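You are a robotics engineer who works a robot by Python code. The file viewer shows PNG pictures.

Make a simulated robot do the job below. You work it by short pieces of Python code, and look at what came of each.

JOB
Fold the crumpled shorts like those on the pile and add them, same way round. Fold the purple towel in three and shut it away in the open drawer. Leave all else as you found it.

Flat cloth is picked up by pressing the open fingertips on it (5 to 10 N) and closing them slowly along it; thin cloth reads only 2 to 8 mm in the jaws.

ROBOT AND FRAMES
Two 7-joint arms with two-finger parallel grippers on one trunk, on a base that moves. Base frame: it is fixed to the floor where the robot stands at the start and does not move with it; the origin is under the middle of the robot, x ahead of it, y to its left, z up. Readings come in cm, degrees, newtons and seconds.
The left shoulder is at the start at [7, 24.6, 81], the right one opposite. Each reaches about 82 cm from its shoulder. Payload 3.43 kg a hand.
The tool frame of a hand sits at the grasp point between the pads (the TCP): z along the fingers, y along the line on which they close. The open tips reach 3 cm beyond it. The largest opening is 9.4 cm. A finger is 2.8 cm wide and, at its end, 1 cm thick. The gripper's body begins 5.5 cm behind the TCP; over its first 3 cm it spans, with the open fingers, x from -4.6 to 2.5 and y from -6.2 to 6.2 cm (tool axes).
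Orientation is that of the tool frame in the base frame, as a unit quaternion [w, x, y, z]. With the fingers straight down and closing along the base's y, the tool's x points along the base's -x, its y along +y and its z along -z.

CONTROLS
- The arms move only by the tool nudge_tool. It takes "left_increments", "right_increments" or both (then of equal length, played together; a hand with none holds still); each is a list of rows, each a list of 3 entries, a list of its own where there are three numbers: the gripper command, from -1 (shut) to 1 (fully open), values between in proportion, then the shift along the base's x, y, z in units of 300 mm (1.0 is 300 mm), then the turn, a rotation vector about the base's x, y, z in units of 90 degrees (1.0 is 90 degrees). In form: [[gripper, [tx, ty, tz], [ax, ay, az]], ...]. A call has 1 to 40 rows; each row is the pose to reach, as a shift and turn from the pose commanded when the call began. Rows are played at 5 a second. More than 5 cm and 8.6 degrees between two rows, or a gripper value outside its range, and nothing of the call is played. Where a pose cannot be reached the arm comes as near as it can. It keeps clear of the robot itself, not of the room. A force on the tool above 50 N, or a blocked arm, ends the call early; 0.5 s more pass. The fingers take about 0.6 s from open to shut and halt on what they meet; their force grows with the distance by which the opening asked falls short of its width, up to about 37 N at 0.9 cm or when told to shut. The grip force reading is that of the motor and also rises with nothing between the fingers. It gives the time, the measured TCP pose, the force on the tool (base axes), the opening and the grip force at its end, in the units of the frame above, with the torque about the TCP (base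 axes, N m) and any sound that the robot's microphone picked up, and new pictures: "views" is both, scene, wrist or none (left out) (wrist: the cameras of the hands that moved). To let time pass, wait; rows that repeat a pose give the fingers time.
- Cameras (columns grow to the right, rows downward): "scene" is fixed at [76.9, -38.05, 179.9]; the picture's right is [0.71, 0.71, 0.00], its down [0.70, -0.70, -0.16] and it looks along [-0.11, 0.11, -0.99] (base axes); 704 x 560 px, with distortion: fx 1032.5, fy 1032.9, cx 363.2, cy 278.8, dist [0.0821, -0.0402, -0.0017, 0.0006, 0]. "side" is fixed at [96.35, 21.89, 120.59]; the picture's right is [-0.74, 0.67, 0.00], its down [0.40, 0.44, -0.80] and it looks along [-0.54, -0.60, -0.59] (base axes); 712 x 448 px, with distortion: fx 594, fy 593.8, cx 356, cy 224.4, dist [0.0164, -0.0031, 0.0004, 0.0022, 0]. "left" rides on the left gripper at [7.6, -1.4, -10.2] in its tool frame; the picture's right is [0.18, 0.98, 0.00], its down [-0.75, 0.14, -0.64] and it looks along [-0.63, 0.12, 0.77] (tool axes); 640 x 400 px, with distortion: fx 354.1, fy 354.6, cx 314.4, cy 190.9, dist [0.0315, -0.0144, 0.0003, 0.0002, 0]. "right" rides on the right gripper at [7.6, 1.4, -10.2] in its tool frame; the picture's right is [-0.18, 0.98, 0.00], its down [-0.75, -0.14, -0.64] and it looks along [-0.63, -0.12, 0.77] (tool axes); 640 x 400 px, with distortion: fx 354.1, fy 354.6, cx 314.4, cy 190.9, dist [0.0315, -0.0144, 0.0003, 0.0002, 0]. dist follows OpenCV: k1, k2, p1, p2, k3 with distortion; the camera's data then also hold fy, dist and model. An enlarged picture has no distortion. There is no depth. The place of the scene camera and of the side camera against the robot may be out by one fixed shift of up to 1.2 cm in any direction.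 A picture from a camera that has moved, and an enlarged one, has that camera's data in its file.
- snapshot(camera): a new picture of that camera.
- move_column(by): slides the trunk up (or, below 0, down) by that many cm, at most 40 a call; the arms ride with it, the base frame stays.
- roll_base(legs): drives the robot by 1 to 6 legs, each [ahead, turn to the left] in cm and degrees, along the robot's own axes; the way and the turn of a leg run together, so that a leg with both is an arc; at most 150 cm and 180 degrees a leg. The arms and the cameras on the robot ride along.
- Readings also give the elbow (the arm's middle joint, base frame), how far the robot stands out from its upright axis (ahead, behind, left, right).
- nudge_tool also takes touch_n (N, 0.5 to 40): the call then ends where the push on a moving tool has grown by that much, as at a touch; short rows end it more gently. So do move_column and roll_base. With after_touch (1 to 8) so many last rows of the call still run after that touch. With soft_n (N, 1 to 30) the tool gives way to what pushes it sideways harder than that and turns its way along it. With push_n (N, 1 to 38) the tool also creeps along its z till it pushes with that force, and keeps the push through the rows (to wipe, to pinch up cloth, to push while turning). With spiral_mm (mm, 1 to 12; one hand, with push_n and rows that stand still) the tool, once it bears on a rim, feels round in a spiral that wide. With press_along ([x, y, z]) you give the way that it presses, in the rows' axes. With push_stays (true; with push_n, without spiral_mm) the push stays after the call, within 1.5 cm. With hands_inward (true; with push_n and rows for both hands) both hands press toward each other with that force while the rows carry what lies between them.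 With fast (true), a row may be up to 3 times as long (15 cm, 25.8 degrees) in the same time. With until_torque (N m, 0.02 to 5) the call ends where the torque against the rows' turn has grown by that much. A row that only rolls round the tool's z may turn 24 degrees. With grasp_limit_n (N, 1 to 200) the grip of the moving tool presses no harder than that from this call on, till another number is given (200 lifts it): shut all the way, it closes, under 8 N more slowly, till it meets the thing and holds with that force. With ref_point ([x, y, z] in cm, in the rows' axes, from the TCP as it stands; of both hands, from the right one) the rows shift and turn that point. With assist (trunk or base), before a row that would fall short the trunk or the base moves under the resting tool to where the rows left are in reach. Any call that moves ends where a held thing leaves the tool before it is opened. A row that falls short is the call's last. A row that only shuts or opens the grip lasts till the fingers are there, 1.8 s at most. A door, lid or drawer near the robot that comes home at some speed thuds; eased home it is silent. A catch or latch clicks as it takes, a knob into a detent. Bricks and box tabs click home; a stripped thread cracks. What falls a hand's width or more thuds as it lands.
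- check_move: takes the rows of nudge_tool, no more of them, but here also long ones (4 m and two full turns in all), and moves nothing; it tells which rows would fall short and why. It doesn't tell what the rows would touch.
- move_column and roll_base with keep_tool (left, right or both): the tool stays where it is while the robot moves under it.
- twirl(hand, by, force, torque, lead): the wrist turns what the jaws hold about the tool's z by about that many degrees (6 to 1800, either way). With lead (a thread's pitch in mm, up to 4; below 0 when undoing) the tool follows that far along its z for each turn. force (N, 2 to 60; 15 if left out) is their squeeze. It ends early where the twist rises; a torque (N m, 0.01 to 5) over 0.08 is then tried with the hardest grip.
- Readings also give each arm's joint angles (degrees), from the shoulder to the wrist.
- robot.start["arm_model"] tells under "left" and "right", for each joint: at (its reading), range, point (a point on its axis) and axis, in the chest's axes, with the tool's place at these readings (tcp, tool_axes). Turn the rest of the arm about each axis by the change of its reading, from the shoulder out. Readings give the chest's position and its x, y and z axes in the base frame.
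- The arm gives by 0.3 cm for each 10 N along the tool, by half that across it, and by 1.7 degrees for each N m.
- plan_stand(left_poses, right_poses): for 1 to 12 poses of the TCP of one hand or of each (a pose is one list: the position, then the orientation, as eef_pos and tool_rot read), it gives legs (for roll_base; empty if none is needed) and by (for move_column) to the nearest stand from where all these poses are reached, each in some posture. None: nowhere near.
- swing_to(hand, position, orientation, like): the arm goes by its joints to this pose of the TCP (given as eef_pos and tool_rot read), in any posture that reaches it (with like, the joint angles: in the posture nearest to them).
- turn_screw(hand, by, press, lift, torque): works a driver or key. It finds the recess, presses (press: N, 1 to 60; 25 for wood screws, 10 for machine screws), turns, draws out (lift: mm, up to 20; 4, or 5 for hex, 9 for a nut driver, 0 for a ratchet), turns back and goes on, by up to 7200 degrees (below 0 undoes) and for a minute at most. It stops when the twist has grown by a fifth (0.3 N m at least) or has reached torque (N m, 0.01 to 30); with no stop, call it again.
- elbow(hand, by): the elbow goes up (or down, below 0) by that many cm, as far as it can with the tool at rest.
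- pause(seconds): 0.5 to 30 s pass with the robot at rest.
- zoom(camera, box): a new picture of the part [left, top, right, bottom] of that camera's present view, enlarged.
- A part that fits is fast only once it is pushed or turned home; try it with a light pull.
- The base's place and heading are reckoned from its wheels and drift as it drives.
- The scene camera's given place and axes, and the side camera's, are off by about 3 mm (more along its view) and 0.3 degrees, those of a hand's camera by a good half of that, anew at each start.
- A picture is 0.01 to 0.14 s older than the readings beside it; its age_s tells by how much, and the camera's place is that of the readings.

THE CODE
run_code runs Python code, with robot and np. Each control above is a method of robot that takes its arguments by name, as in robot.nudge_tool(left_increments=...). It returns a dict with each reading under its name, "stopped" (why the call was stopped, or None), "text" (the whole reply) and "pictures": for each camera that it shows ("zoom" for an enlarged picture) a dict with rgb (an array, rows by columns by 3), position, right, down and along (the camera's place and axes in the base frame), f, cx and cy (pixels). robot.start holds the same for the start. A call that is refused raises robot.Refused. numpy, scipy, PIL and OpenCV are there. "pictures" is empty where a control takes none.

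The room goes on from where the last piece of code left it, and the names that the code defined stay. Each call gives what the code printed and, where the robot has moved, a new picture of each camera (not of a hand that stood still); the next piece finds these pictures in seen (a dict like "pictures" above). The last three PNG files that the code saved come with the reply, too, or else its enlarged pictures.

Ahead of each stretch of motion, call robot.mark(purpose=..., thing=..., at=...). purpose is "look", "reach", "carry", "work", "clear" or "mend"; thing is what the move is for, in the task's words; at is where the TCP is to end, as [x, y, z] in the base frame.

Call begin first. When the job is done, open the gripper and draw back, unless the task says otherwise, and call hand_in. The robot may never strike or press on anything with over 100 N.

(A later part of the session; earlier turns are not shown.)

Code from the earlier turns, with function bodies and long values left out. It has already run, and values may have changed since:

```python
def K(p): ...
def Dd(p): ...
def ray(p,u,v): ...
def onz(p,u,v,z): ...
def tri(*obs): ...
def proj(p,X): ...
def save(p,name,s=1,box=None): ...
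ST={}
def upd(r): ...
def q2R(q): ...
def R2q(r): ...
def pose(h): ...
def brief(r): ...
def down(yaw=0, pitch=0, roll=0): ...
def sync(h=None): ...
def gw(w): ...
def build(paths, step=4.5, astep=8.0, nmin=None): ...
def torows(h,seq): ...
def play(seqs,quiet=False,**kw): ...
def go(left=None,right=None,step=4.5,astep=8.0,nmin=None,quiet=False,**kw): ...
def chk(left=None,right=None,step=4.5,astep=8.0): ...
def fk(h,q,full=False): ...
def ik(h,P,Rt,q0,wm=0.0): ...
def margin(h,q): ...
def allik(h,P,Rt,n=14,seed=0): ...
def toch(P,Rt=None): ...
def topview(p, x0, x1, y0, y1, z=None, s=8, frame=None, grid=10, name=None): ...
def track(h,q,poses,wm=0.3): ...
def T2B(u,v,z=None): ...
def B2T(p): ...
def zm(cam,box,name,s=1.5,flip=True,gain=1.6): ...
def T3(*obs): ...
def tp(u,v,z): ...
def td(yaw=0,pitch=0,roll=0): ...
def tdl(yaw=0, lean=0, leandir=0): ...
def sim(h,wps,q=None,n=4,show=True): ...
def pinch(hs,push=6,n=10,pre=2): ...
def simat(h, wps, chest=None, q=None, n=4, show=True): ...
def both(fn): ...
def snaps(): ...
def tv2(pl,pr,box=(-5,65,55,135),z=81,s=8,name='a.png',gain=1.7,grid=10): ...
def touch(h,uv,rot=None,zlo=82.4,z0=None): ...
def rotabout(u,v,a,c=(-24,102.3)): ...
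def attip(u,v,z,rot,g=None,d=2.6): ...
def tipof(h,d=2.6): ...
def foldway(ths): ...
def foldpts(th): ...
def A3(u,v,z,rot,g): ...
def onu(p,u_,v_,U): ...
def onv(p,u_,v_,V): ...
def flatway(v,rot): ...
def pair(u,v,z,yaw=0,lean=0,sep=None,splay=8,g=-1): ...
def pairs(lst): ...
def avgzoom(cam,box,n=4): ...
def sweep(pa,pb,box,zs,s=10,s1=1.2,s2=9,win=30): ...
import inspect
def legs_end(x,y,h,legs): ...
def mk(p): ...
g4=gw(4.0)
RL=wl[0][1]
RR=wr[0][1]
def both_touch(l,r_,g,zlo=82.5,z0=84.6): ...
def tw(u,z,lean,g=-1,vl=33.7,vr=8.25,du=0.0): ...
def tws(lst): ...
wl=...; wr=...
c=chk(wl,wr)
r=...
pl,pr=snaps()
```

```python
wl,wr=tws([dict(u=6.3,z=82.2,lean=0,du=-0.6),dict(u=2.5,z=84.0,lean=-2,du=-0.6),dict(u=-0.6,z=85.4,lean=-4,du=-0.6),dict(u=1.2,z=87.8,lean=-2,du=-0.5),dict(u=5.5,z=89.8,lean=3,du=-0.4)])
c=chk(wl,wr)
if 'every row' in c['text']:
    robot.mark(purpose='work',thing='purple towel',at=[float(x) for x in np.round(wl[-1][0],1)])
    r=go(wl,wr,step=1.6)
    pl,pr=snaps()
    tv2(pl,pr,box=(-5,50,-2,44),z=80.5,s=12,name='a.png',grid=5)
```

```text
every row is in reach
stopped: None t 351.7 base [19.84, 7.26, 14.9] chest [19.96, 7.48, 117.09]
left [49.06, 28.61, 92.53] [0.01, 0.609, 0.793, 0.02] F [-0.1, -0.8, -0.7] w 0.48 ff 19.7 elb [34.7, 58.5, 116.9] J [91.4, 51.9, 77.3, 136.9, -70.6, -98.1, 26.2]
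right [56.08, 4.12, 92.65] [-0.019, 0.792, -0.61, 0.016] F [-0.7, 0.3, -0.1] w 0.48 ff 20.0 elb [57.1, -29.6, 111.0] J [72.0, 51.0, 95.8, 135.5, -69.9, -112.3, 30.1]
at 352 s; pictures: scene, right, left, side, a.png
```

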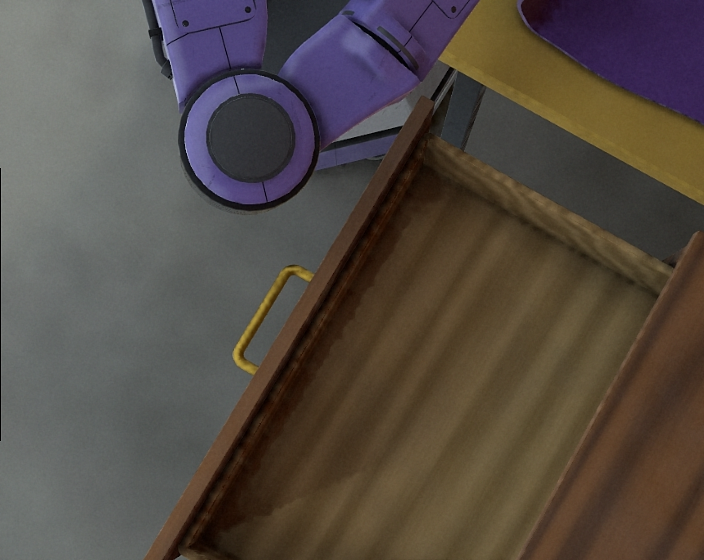

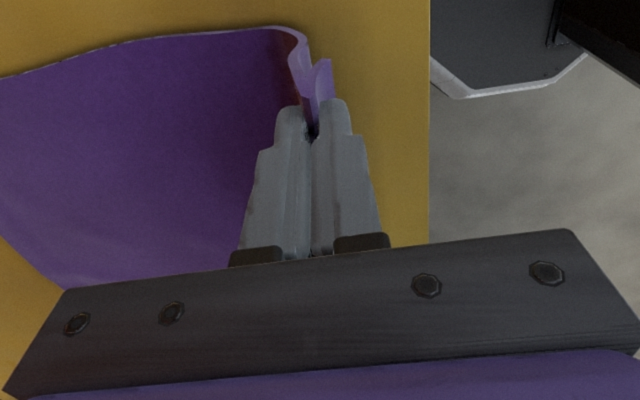

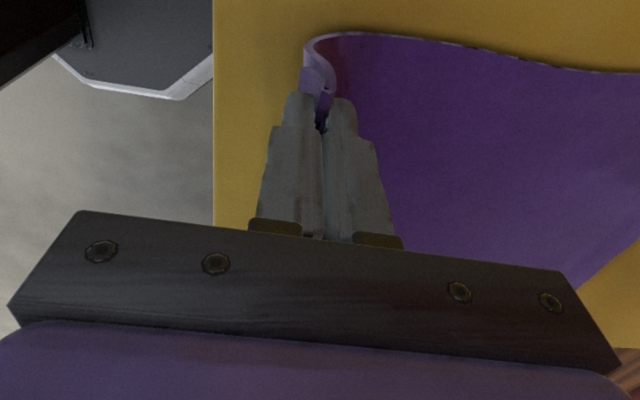

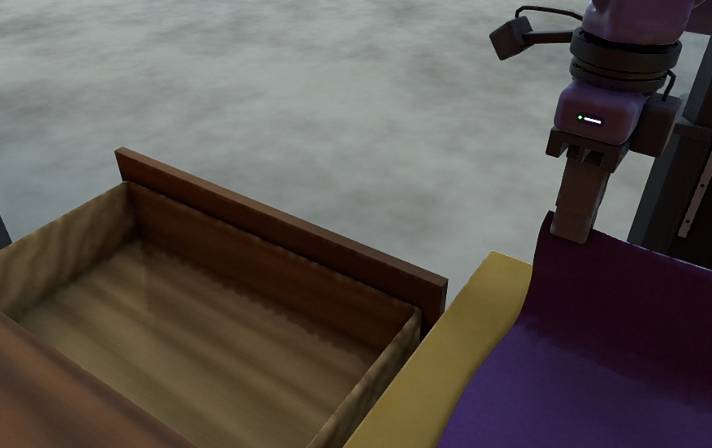

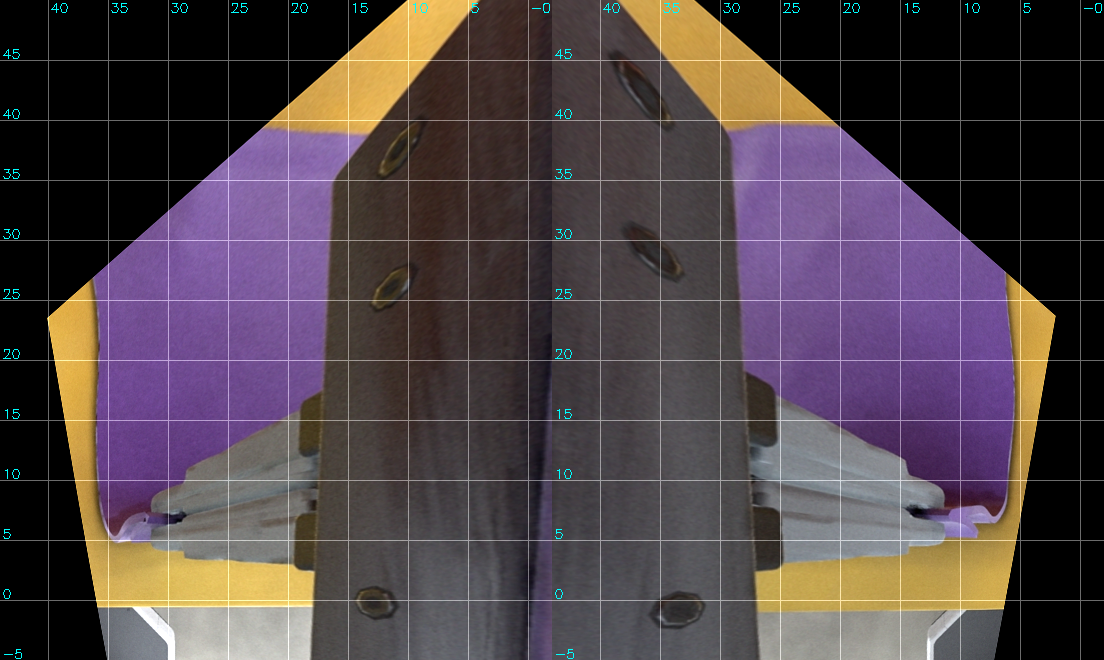

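```python
wl,wr=tws([dict(u=10,z=89.2,lean=-10,du=-0.3),dict(u=13.8,z=87,lean=-24,du=-0.3),dict(u=16.2,z=84.0,lean=-38,du=-0.3)])
c=chk(wl,wr)
if 'every row' in c['text']:
    robot.mark(purpose='work',thing='purple towel',at=[float(x) for x in np.round(wl[-1][0],1)])
    r=go(wl,wr,step=1.6,astep=6)
    pl,pr=snaps()
    tv2(pl,pr,box=(-5,35,-2,44),z=81.5,s=12,name='a.png',grid=5)
    zm('side',[430,230,712,448],'z1.png',s=1.5,flip=False,gain=1.8)
```

```text
every row is in reach
stopped: None t 354.7 base [19.84, 7.26, 14.9] chest [19.93, 7.48, 117.03]
left [61.37, 31.89, 86.11] [-0.199, 0.576, 0.75, -0.256] F [0.0, -0.6, -0.7] w 0.46 ff 20.2 elb [44.4, 49.0, 112.4] J [81.8, 24.5, 75.3, 69.9, -22.8, -120.8, -4.7]
right [68.23, 7.38, 86.24] [0.255, 0.751, -0.577, -0.195] F [0.5, 1.3, 1.9] w 0.46 ff 19.8 elb [60.8, -16.5, 108.9] J [72.9, 23.7, 90.0, 68.2, -27.1, -132.1, 4.6]
at 355 s; pictures: scene, right, left, side, a.png, z1.png
```

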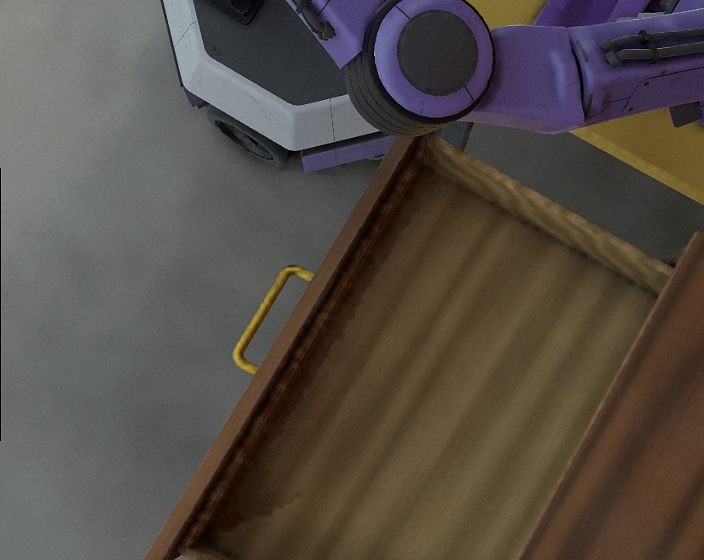

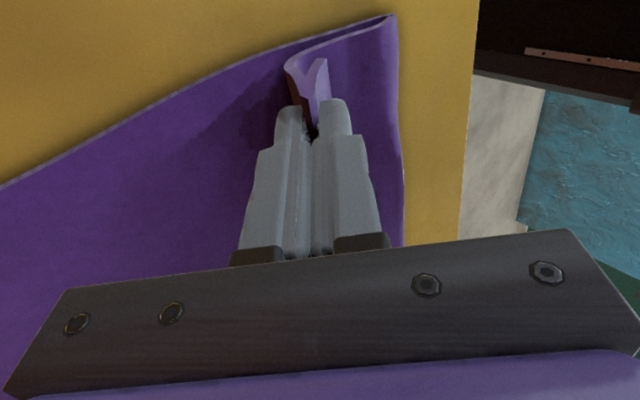

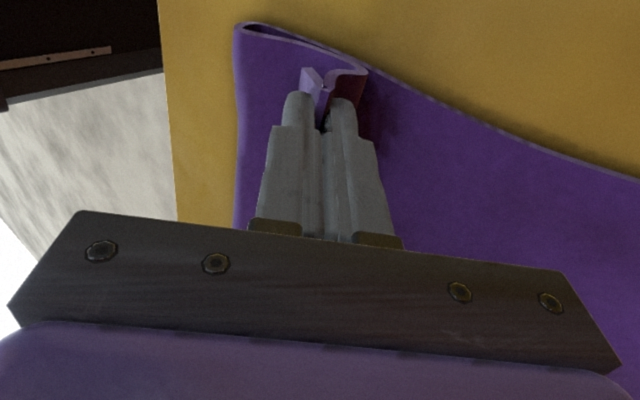

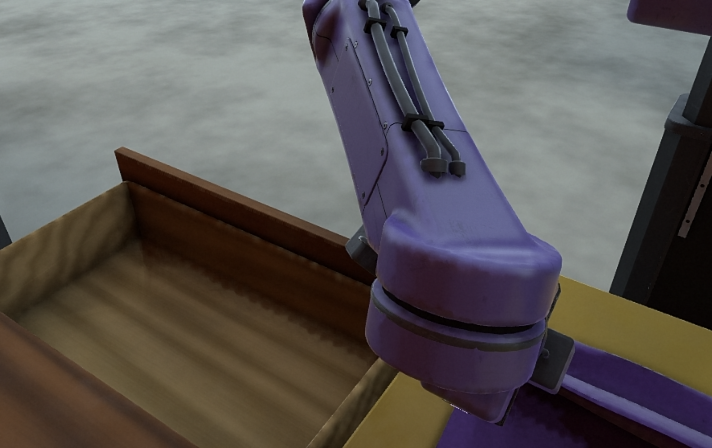

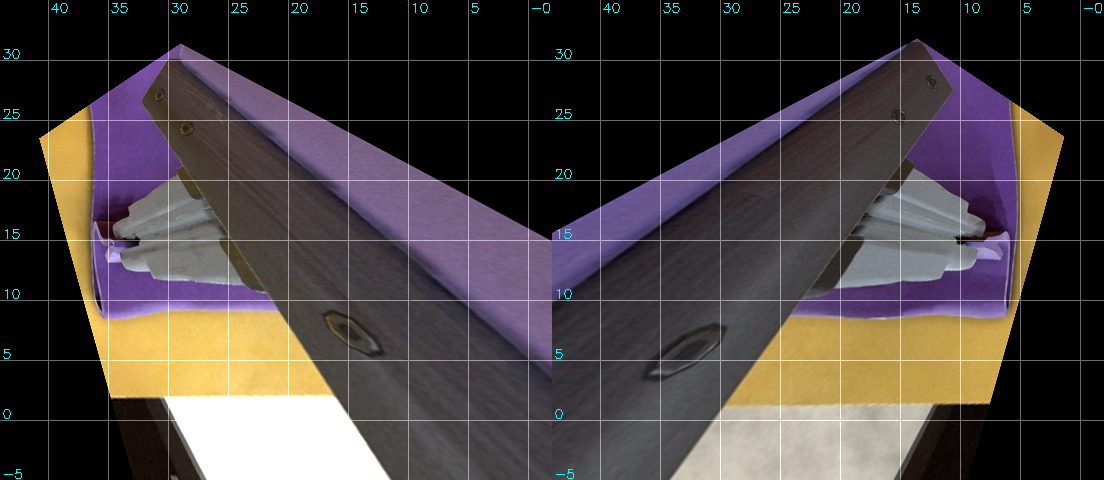

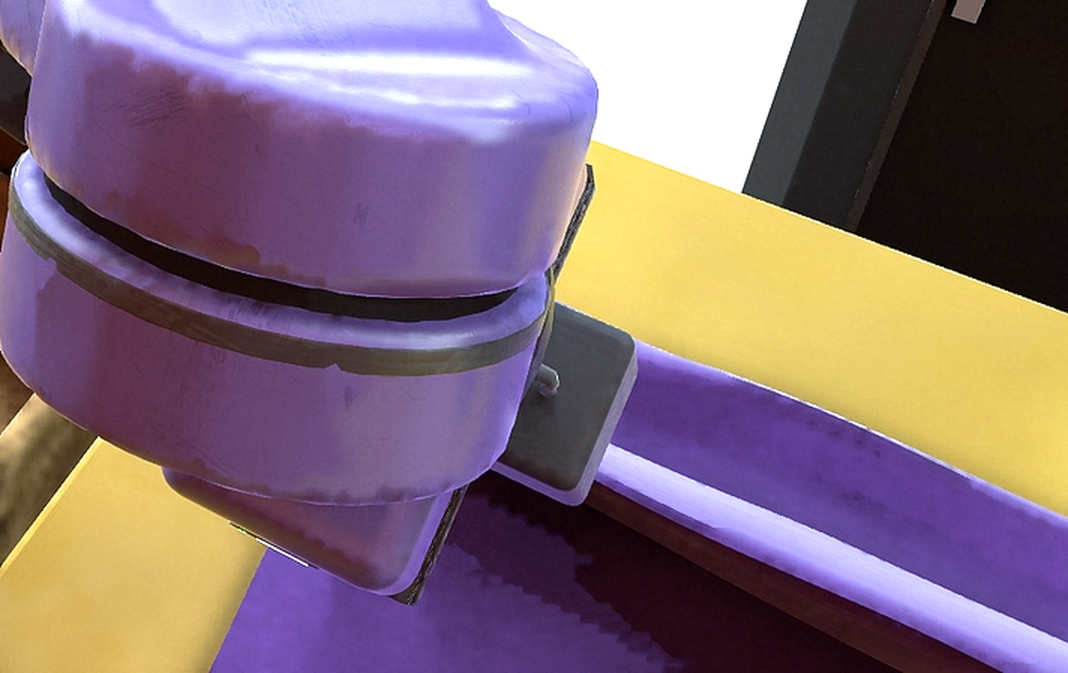

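```python
wl,wr=tws([dict(u=16.3,z=84.0,lean=-38,du=-0.3,g=gw(2.0)),dict(u=16.6,z=84.0,lean=-38,du=-0.3,g=gw(3.5)),dict(u=18.0,z=83.9,lean=-35,du=-0.3,g=gw(4.0)),dict(u=20.5,z=83.8,lean=-28,g=g4),dict(u=23.5,z=84.0,lean=-20,g=g4)])
c=chk(wl,wr)
if 'every row' in c['text']:
    robot.mark(purpose='clear',thing='purple towel',at=[float(x) for x in np.round(wl[-1][0],1)])
    r=go(wl,wr,step=1.5,astep=6)
    pl,pr=snaps()
    tv2(pl,pr,box=(0,45,-2,44),z=81,s=12,name='a.png',grid=5)
```

```text
every row is in reach
stopped: None t 356.9 base [19.84, 7.27, 14.9] chest [19.95, 7.47, 116.98]
left [67.85, 33.64, 86.55] [-0.108, 0.599, 0.781, -0.137] F [0.0, -0.3, -1.1] w 4.0 ff 0.1 elb [44.6, 48.8, 112.9] J [82.6, 24.0, 79.9, 67.7, -42.2, -109.6, -11.5]
right [74.38, 9.0, 86.64] [0.138, 0.781, -0.6, -0.106] F [-0.4, 0.6, 1.4] w 4.0 ff 0.1 elb [60.8, -16.1, 108.7] J [71.7, 22.7, 98.2, 66.8, -49.7, -122.5, -3.9]
at 357 s; pictures: scene, right, left, side, a.png
```

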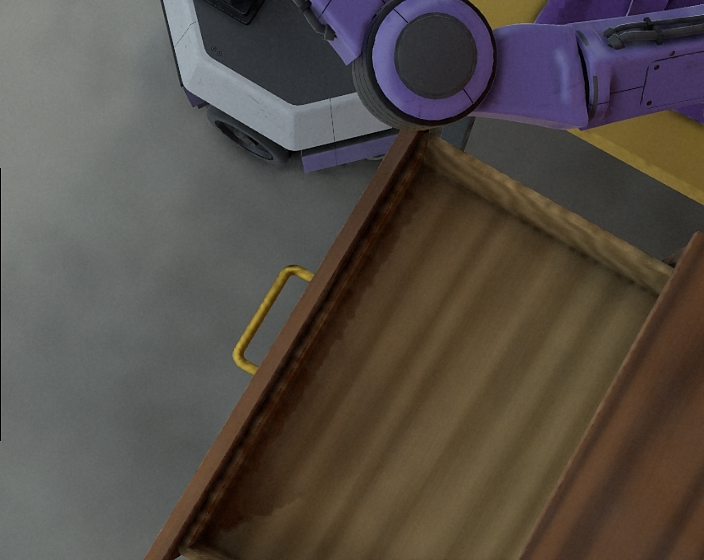

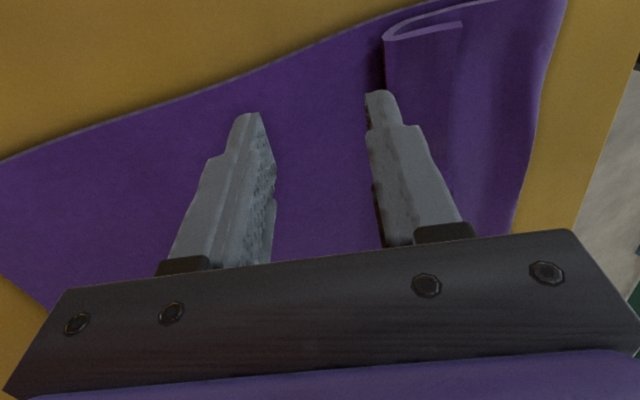

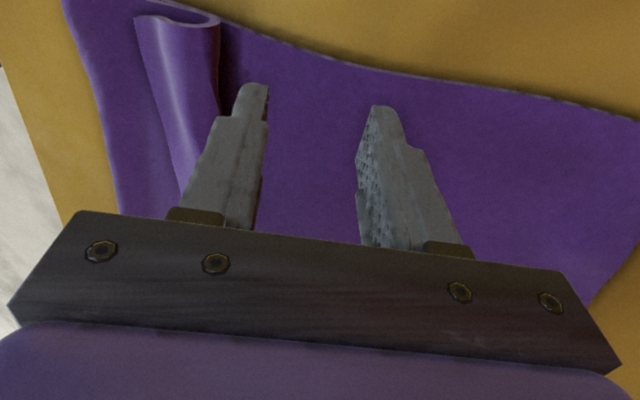

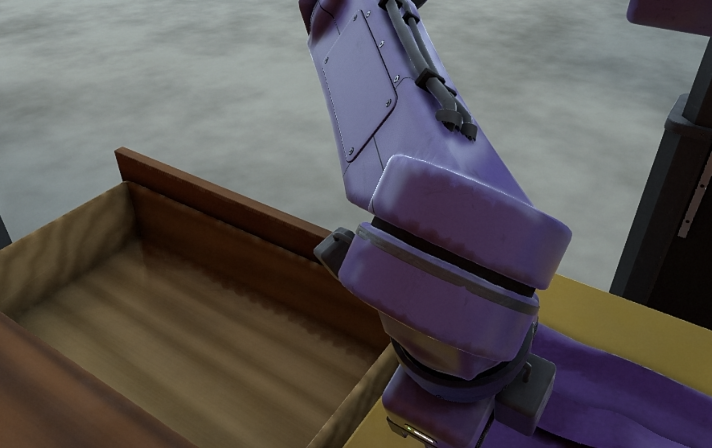

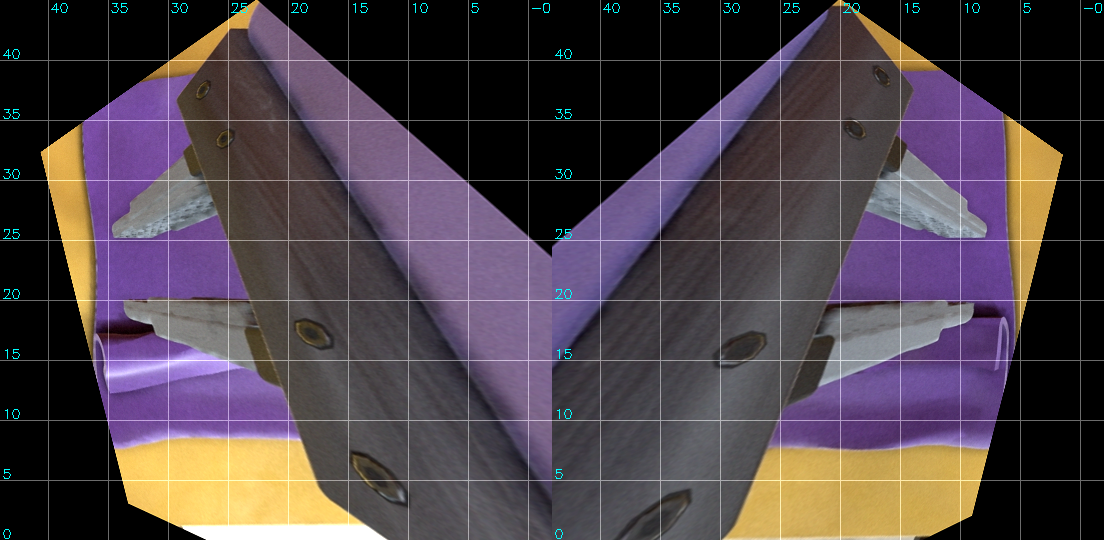

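```python
zl=zm('left',[100,0,260,100],'z1.png',s=1.6,flip=False,gain=2.4)
zr=zm('right',[360,0,520,100],'z2.png',s=1.6,flip=False,gain=2.4)
zm('side',[520,300,712,448],'z3.png',s=1.3,flip=False,gain=2.4)
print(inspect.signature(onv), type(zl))
for px in [(135,14),(175,14),(205,12),(218,20),(200,24),(170,20),(240,28)]:
    print('L',px,onv(pl,px[0],px[1],36.0) if onv.__code__.co_argcount==4 else onv(pl,px,36.0))
```

```text
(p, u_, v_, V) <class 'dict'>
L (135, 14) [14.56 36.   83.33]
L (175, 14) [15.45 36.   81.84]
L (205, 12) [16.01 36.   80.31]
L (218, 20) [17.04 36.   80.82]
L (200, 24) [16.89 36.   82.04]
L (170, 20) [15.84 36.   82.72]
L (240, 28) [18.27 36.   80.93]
at 357 s; pictures: z1.png, z2.png, z3.png
```

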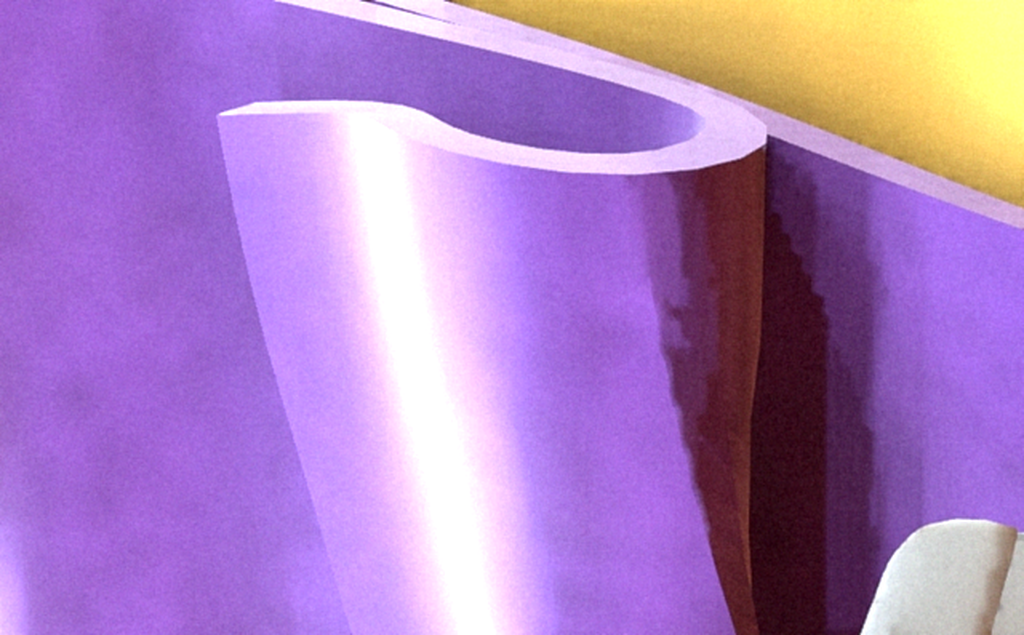

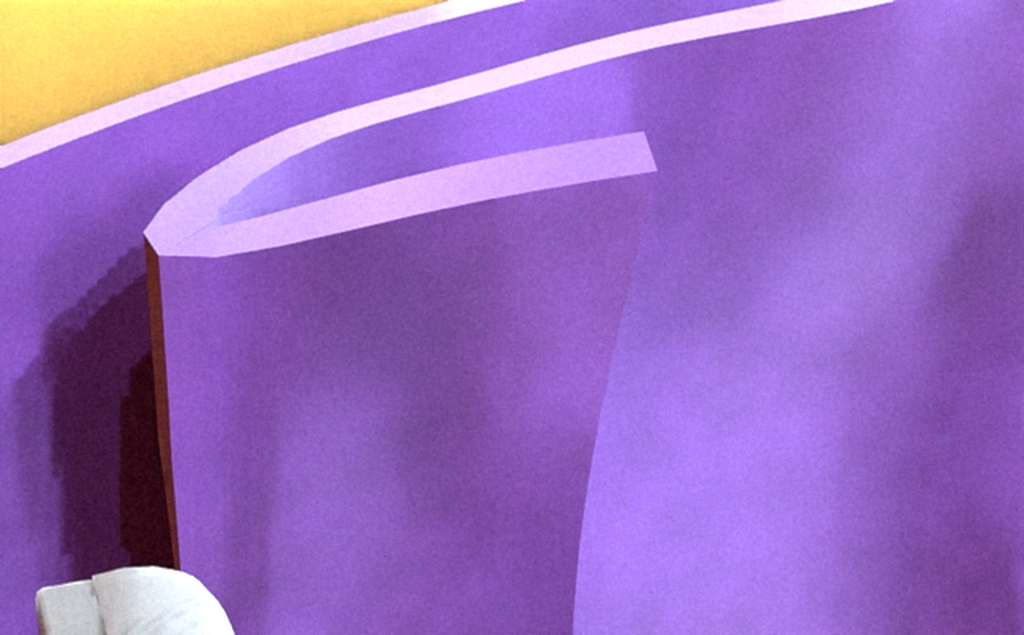

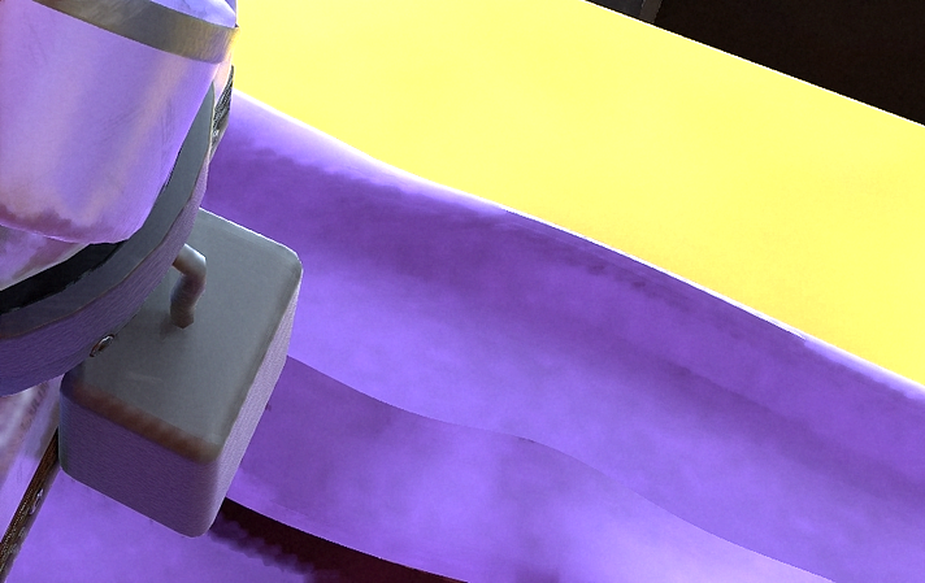

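```python
g8=gw(8); kw=dict(vl=31,vr=11)
wl,wr=tws([dict(u=21,z=87,lean=-8,g=gw(6),vl=32.5,vr=9.5),dict(u=16.6,z=86.6,lean=6,g=g8,**kw),dict(u=16.0,z=84.5,lean=10,g=g8,**kw),dict(u=16.1,z=82.4,lean=10,g=g8,**kw),dict(u=21,z=82.2,lean=10,g=g8,**kw),dict(u=28,z=82.05,lean=10,g=g8,**kw),dict(u=31,z=85,lean=5,g=gw(6),vl=32.5,vr=9.8),dict(u=33.5,z=88,lean=0,g=g4,vl=34.4,vr=9.2)])
c=chk(wl,wr)
if 'every row' in c['text']:
    robot.mark(purpose='mend',thing='purple towel',at=[float(x) for x in np.round(wl[5][0],1)])
    r=go(wl[:6],wr[:6],step=1.8,astep=6)
    robot.mark(purpose='reach',thing='purple towel',at=[float(x) for x in np.round(wl[-1][0],1)])
    r=go(wl[6:],wr[6:],step=3,astep=6)
    pl,pr=snaps()
    tv2(pl,pr,box=(0,45,-2,44),z=80.7,s=13,name='a.png',grid=5)
```

```text
every row is in reach
stopped: None t 360.9 base [19.84, 7.26, 14.9] chest [19.95, 7.48, 117.07]
left [71.34, 31.79, 84.74] [0.046, 0.605, 0.792, 0.068] F [-0.3, -0.9, -0.2] w 8.02 ff 0.2 elb [43.0, 50.9, 112.4] J [81.1, 29.2, 80.0, 85.9, -81.5, -84.0, -4.3]
right [76.54, 12.43, 84.83] [-0.067, 0.789, -0.608, 0.054] F [-1.3, -0.1, 0.7] w 8.02 ff 0.0 elb [59.8, -18.9, 106.8] J [66.5, 27.9, 99.4, 85.1, -89.2, -97.2, -3.4]
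stopped: None t 362.4 base [19.84, 7.26, 14.9] chest [19.93, 7.49, 117.02]
left [76.24, 36.65, 90.77] [-0.002, 0.609, 0.793, 0.0] F [-0.1, -0.8, -0.7] w 4.52 ff 0.0 elb [45.2, 48.2, 114.8] J [86.1, 22.7, 83.6, 62.8, -59.7, -98.0, -19.5]
right [82.79, 12.23, 90.82] [0.002, 0.792, -0.611, 0.0] F [-0.3, -0.4, 0.3] w 4.62 ff 0.0 elb [61.3, -13.4, 110.5] J [75.4, 17.7, 103.2, 59.6, -70.7, -110.2, -14.2]
at 362 s; pictures: scene, right, left, side, a.png
```

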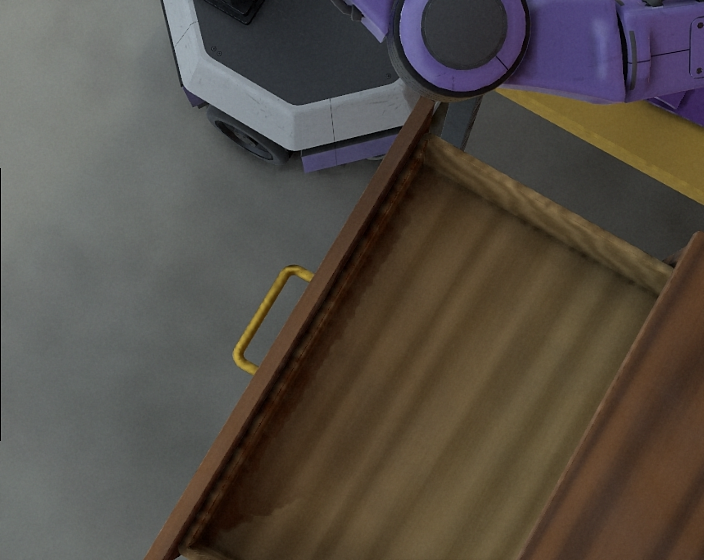

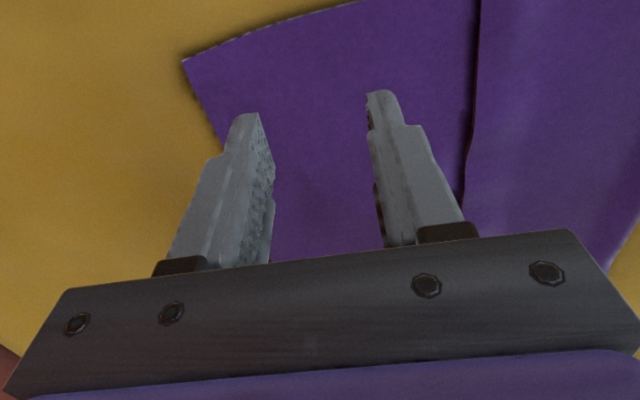

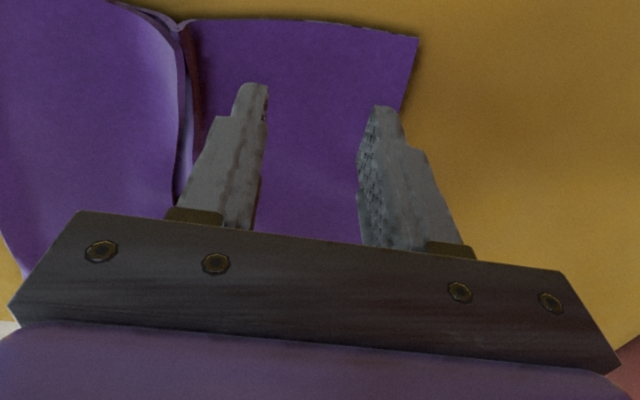

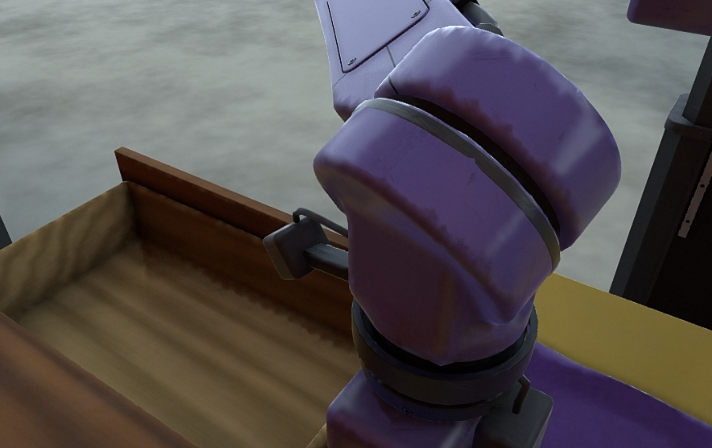

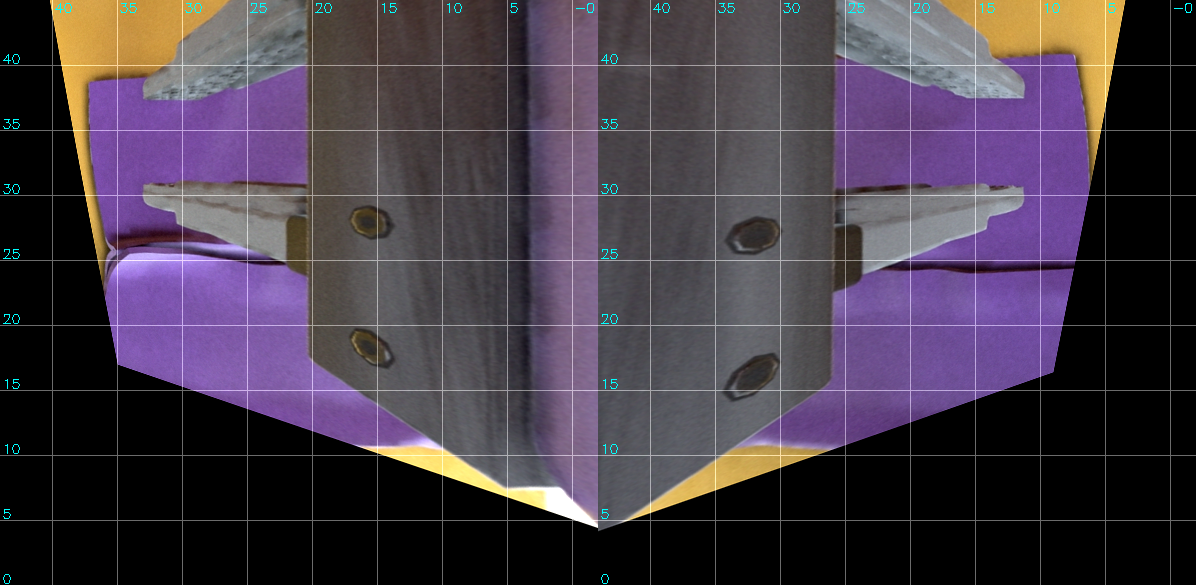

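```python
zl=zm('left',[80,0,280,125],'z1.png',s=1.6,flip=False,gain=2.6)
zr=zm('right',[400,0,640,280],'z2.png',s=1.2,flip=False,gain=2.6)
pl,pr=snaps()
for n_,p_,px in [('L',pl,(418,38)),('L',pl,(404,92)),('R',pr,(182,60)),('R',pr,(222,150))]:
    print(n_,px,B2T(onz(p_,px[0],px[1],80.55)))
```

```text
L (418, 38) [38.72 37.15 80.55]
L (404, 92) [39.04 34.04 80.55]
R (182, 60) [40.82  7.41 80.55]
R (222, 150) [40.74 13.64 80.55]
at 362 s; pictures: z1.png, z2.png
```

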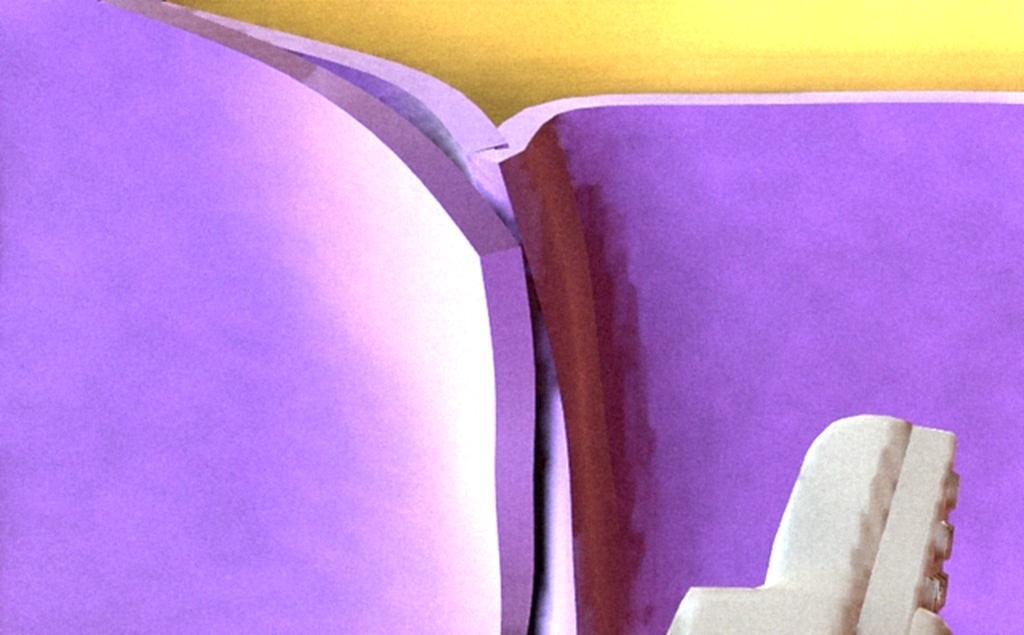

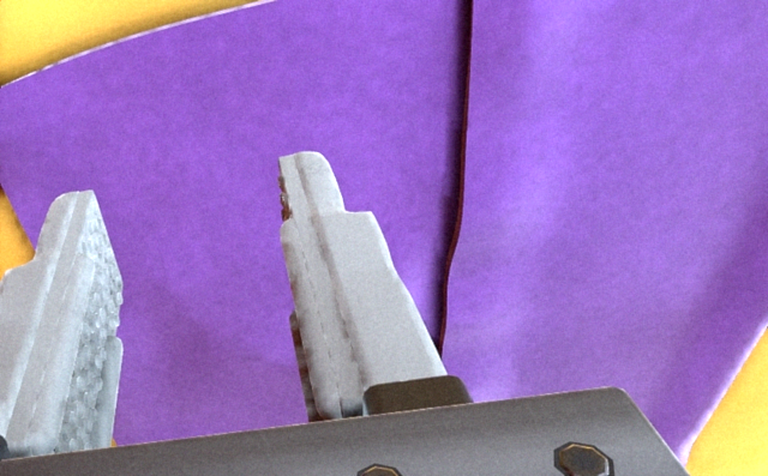

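```python
g34=gw(3.4)
wl=[(tp(36.2,34.7,86),RL,g34),(tp(36.2,34.7,82.6),RL,g34),(tp(38.5,34.7,85),RL,g34)]
wr=[(tp(38.0,9.6,86),RR,g34),(tp(38.0,9.6,82.6),RR,g34),(tp(38.5,9.6,85),RR,g34)]
c=chk(wl,wr)
sim('left',wl); sim('right',wr)
```

```text
right hand would fall short: row 3, 4 (row 3: the arm is stretched; short by 1.2 cm and 0.0 degrees; the last pose is in reach with the trunk moved by -5.0 cm; with assist the robot looks for a place from which the rows are in reach)
left [36.2 34.7 86. ] [ 89.  12.  64.  46. -48. -84. -34.] err 0.00 margin 35
left [36.2 34.7 82.6] [ 85.  10.  63.  41. -48. -81. -38.] err 0.00 margin 33
left [38.5 34.7 85. ] [ 84.   3.  65.  27. -45. -87. -42.] err 0.01 margin 25
right [38.   9.6 86. ] [ 83.  -0.  70.  25. -48. -90. -40.] err 0.02 margin 23
right [38.   9.6 82.6] [ 78.  -6.  68.  13. -47. -88. -46.] err 0.28 margin 11
right [38.5  9.6 85. ] [ 80.  -6.  68.  13. -45. -90. -45.] err 0.26 margin 11
at 362 s; pictures: scene, side
```

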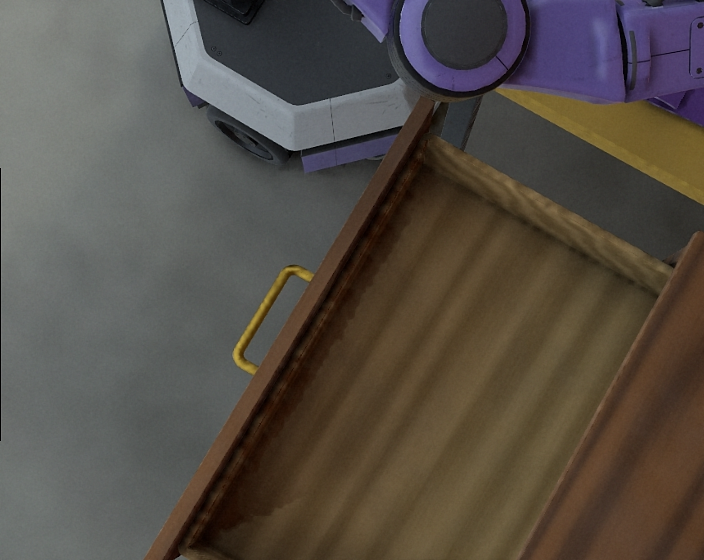

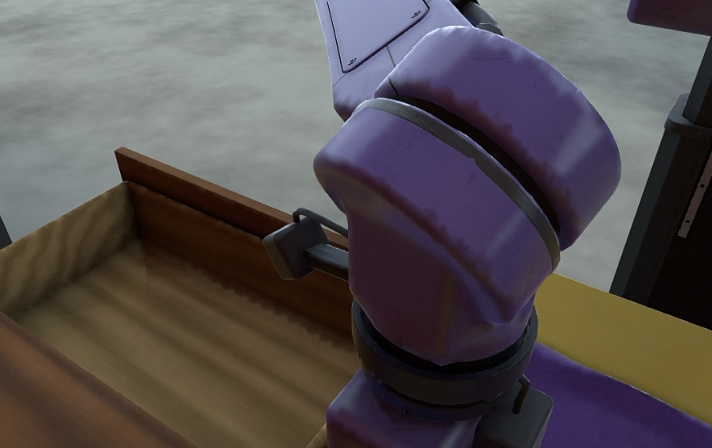

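```python
robot.mark(purpose='reach',thing='purple towel',at=[float(x) for x in np.round(tp(36.2,34.7,83.4),1)])
r=robot.roll_base(legs=[[4,0]]); upd(r); brief(r); sync()
pl,pr=snaps()
tv2(pl,pr,box=(15,48,-2,44),z=80.55,s=14,name='a.png',grid=5)
print(tipof('left',3),tipof('right',3))
```

```text
stopped: None t 364.3 base [23.72, 8.51, 14.6] chest [23.89, 8.52, 117.02]
left [80.12, 37.69, 90.66] [-0.002, 0.608, 0.794, -0.001] F [-0.2, -0.5, -0.6] w 4.02 ff 0.1 elb [48.99, 49.3, 114.8] J [86.1, 22.7, 83.6, 62.9, -59.8, -97.8, -19.4]
right [86.71, 13.29, 90.71] [0.002, 0.792, -0.61, 0.0] F [-0.2, 0.3, 0.4] w 4.12 ff 0.1 elb [65.1, -12.4, 110.5] J [75.4, 17.7, 103.2, 59.7, -70.8, -110.1, -14.2]
[37.5  34.46 87.66] [37.56  9.17 87.71]
at 364 s; pictures: scene, right, left, side, a.png
```

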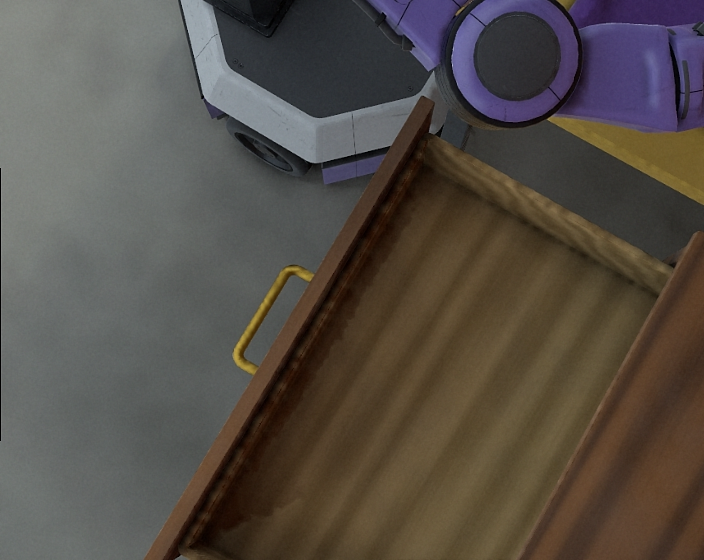

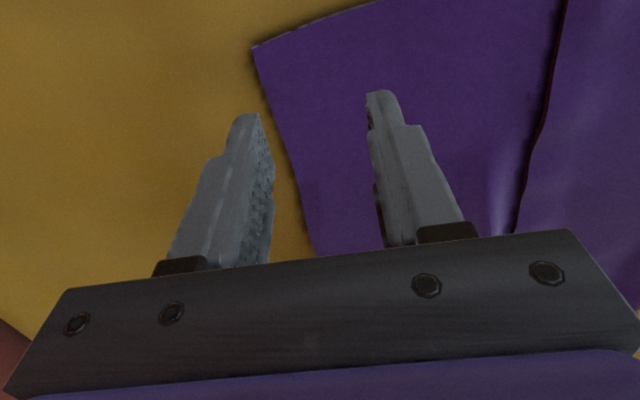

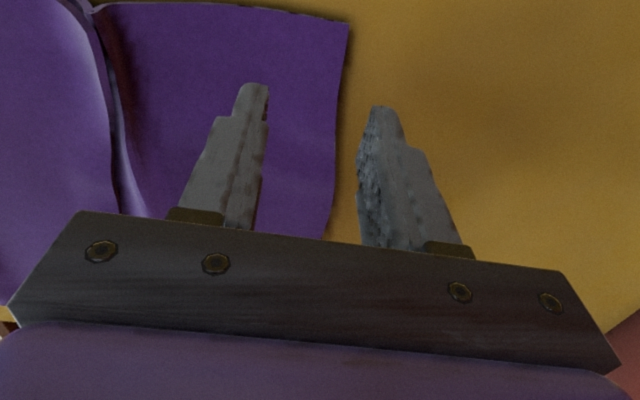

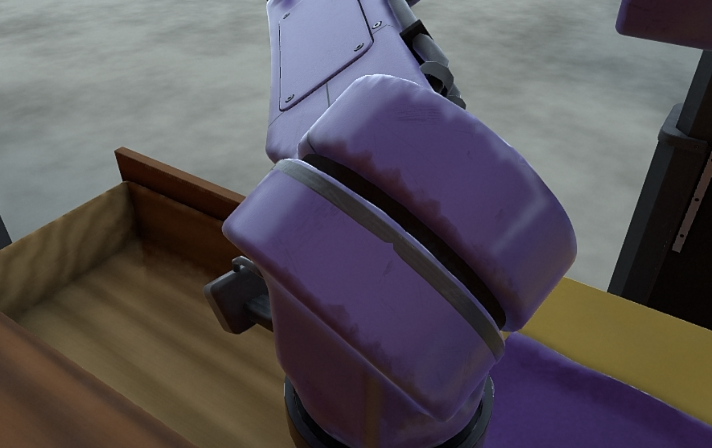

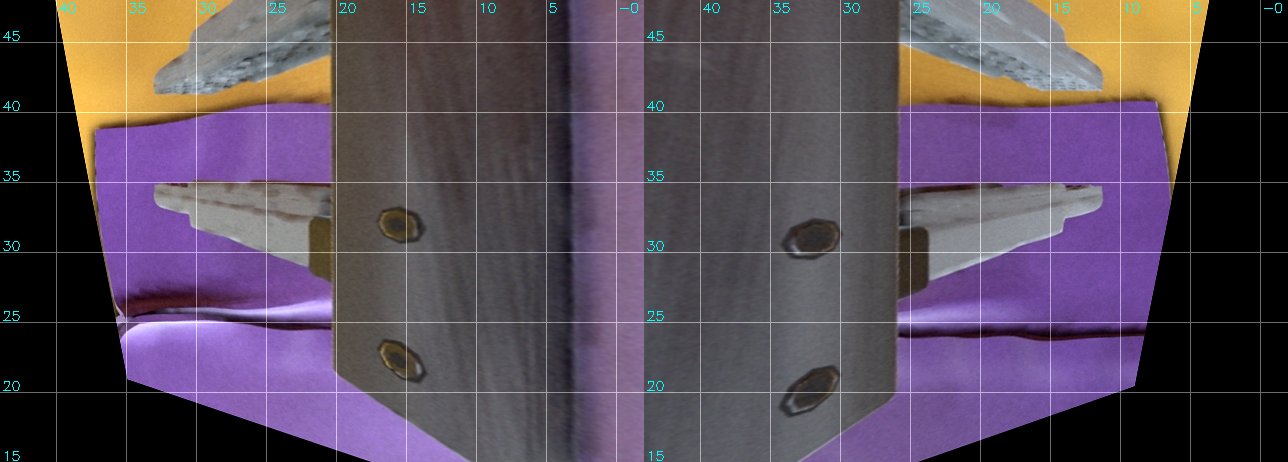

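```python
c=chk([(tp(36.2,34.7,82.5),RL,g34)],[(tp(38.0,9.6,82.5),RR,g34)])
if 'every row' in c['text']:
    r=both_touch((36.25,34.7),(38.05,9.6),g34,z0=84.8)
    print(r['stopped'],B2T(pose('left')[0]),B2T(pose('right')[0]))
    if r['stopped']:
        robot.mark(purpose='work',thing='purple towel',at=[float(x) for x in np.round(pose('left')[0],1)])
        r=pinch(['left','right'],push=6,n=9,pre=2)
        print(ST['left_width'],ST['right_width'])
    pl,pr=snaps()
    tv2(pl,pr,box=(15,48,-2,44),z=80.55,s=14,name='a.png',grid=5)
```

```text
every row is in reach
stopped: stopped in row 6 (right hand): the force on the tool changed by as much as was asked; the commanded pose now lies on the row's line, as far along as the tool got t 367.4 base [23.73, 8.51, 14.6] chest [23.71, 8.47, 116.91]
left [78.75, 37.57, 83.48] [-0.001, 0.609, 0.793, 0.0] F [0.7, -0.6, 1.7] w 3.42 ff 0.0 elb [48.7, 49.1, 111.71] J [80.1, 22.4, 80.7, 62.2, -66.1, -88.7, -22.8]
right [86.97, 13.82, 83.5] [0.001, 0.792, -0.61, 0.0] F [0.5, 0.0, 2.1] w 3.42 ff 0.0 elb [64.2, -10.1, 107.8] J [70.6, 12.9, 100.6, 50.1, -77.9, -99.3, -23.0]
stopped in row 6 (right hand): the force on the tool changed by as much as was asked; the commanded pose now lies on the row's line, as far along as the tool got [36.16 34.69 83.48] [37.95  9.62 83.5 ]
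stopped: None t 370.9 base [23.73, 8.51, 14.6] chest [23.6, 8.42, 116.93]
left [78.65, 37.46, 83.45] [0.003, 0.609, 0.793, 0.001] F [0.8, -1.7, 6.7] w 0.44 ff 19.6 elb [48.6, 49.2, 111.7] J [80.2, 22.7, 80.4, 62.8, -66.4, -87.6, -23.0]
right [86.87, 13.83, 83.55] [-0.004, 0.794, -0.608, -0.002] F [-0.4, 1.2, 5.8] w 0.42 ff 19.8 elb [64.2, -10.4, 107.8] J [70.5, 13.4, 100.4, 50.7, -77.8, -98.5, -23.5]
left [36.04 34.61 83.45]
right [37.86  9.66 83.55]
0.44 0.42
at 371 s; pictures: scene, right, left, side, a.png
```

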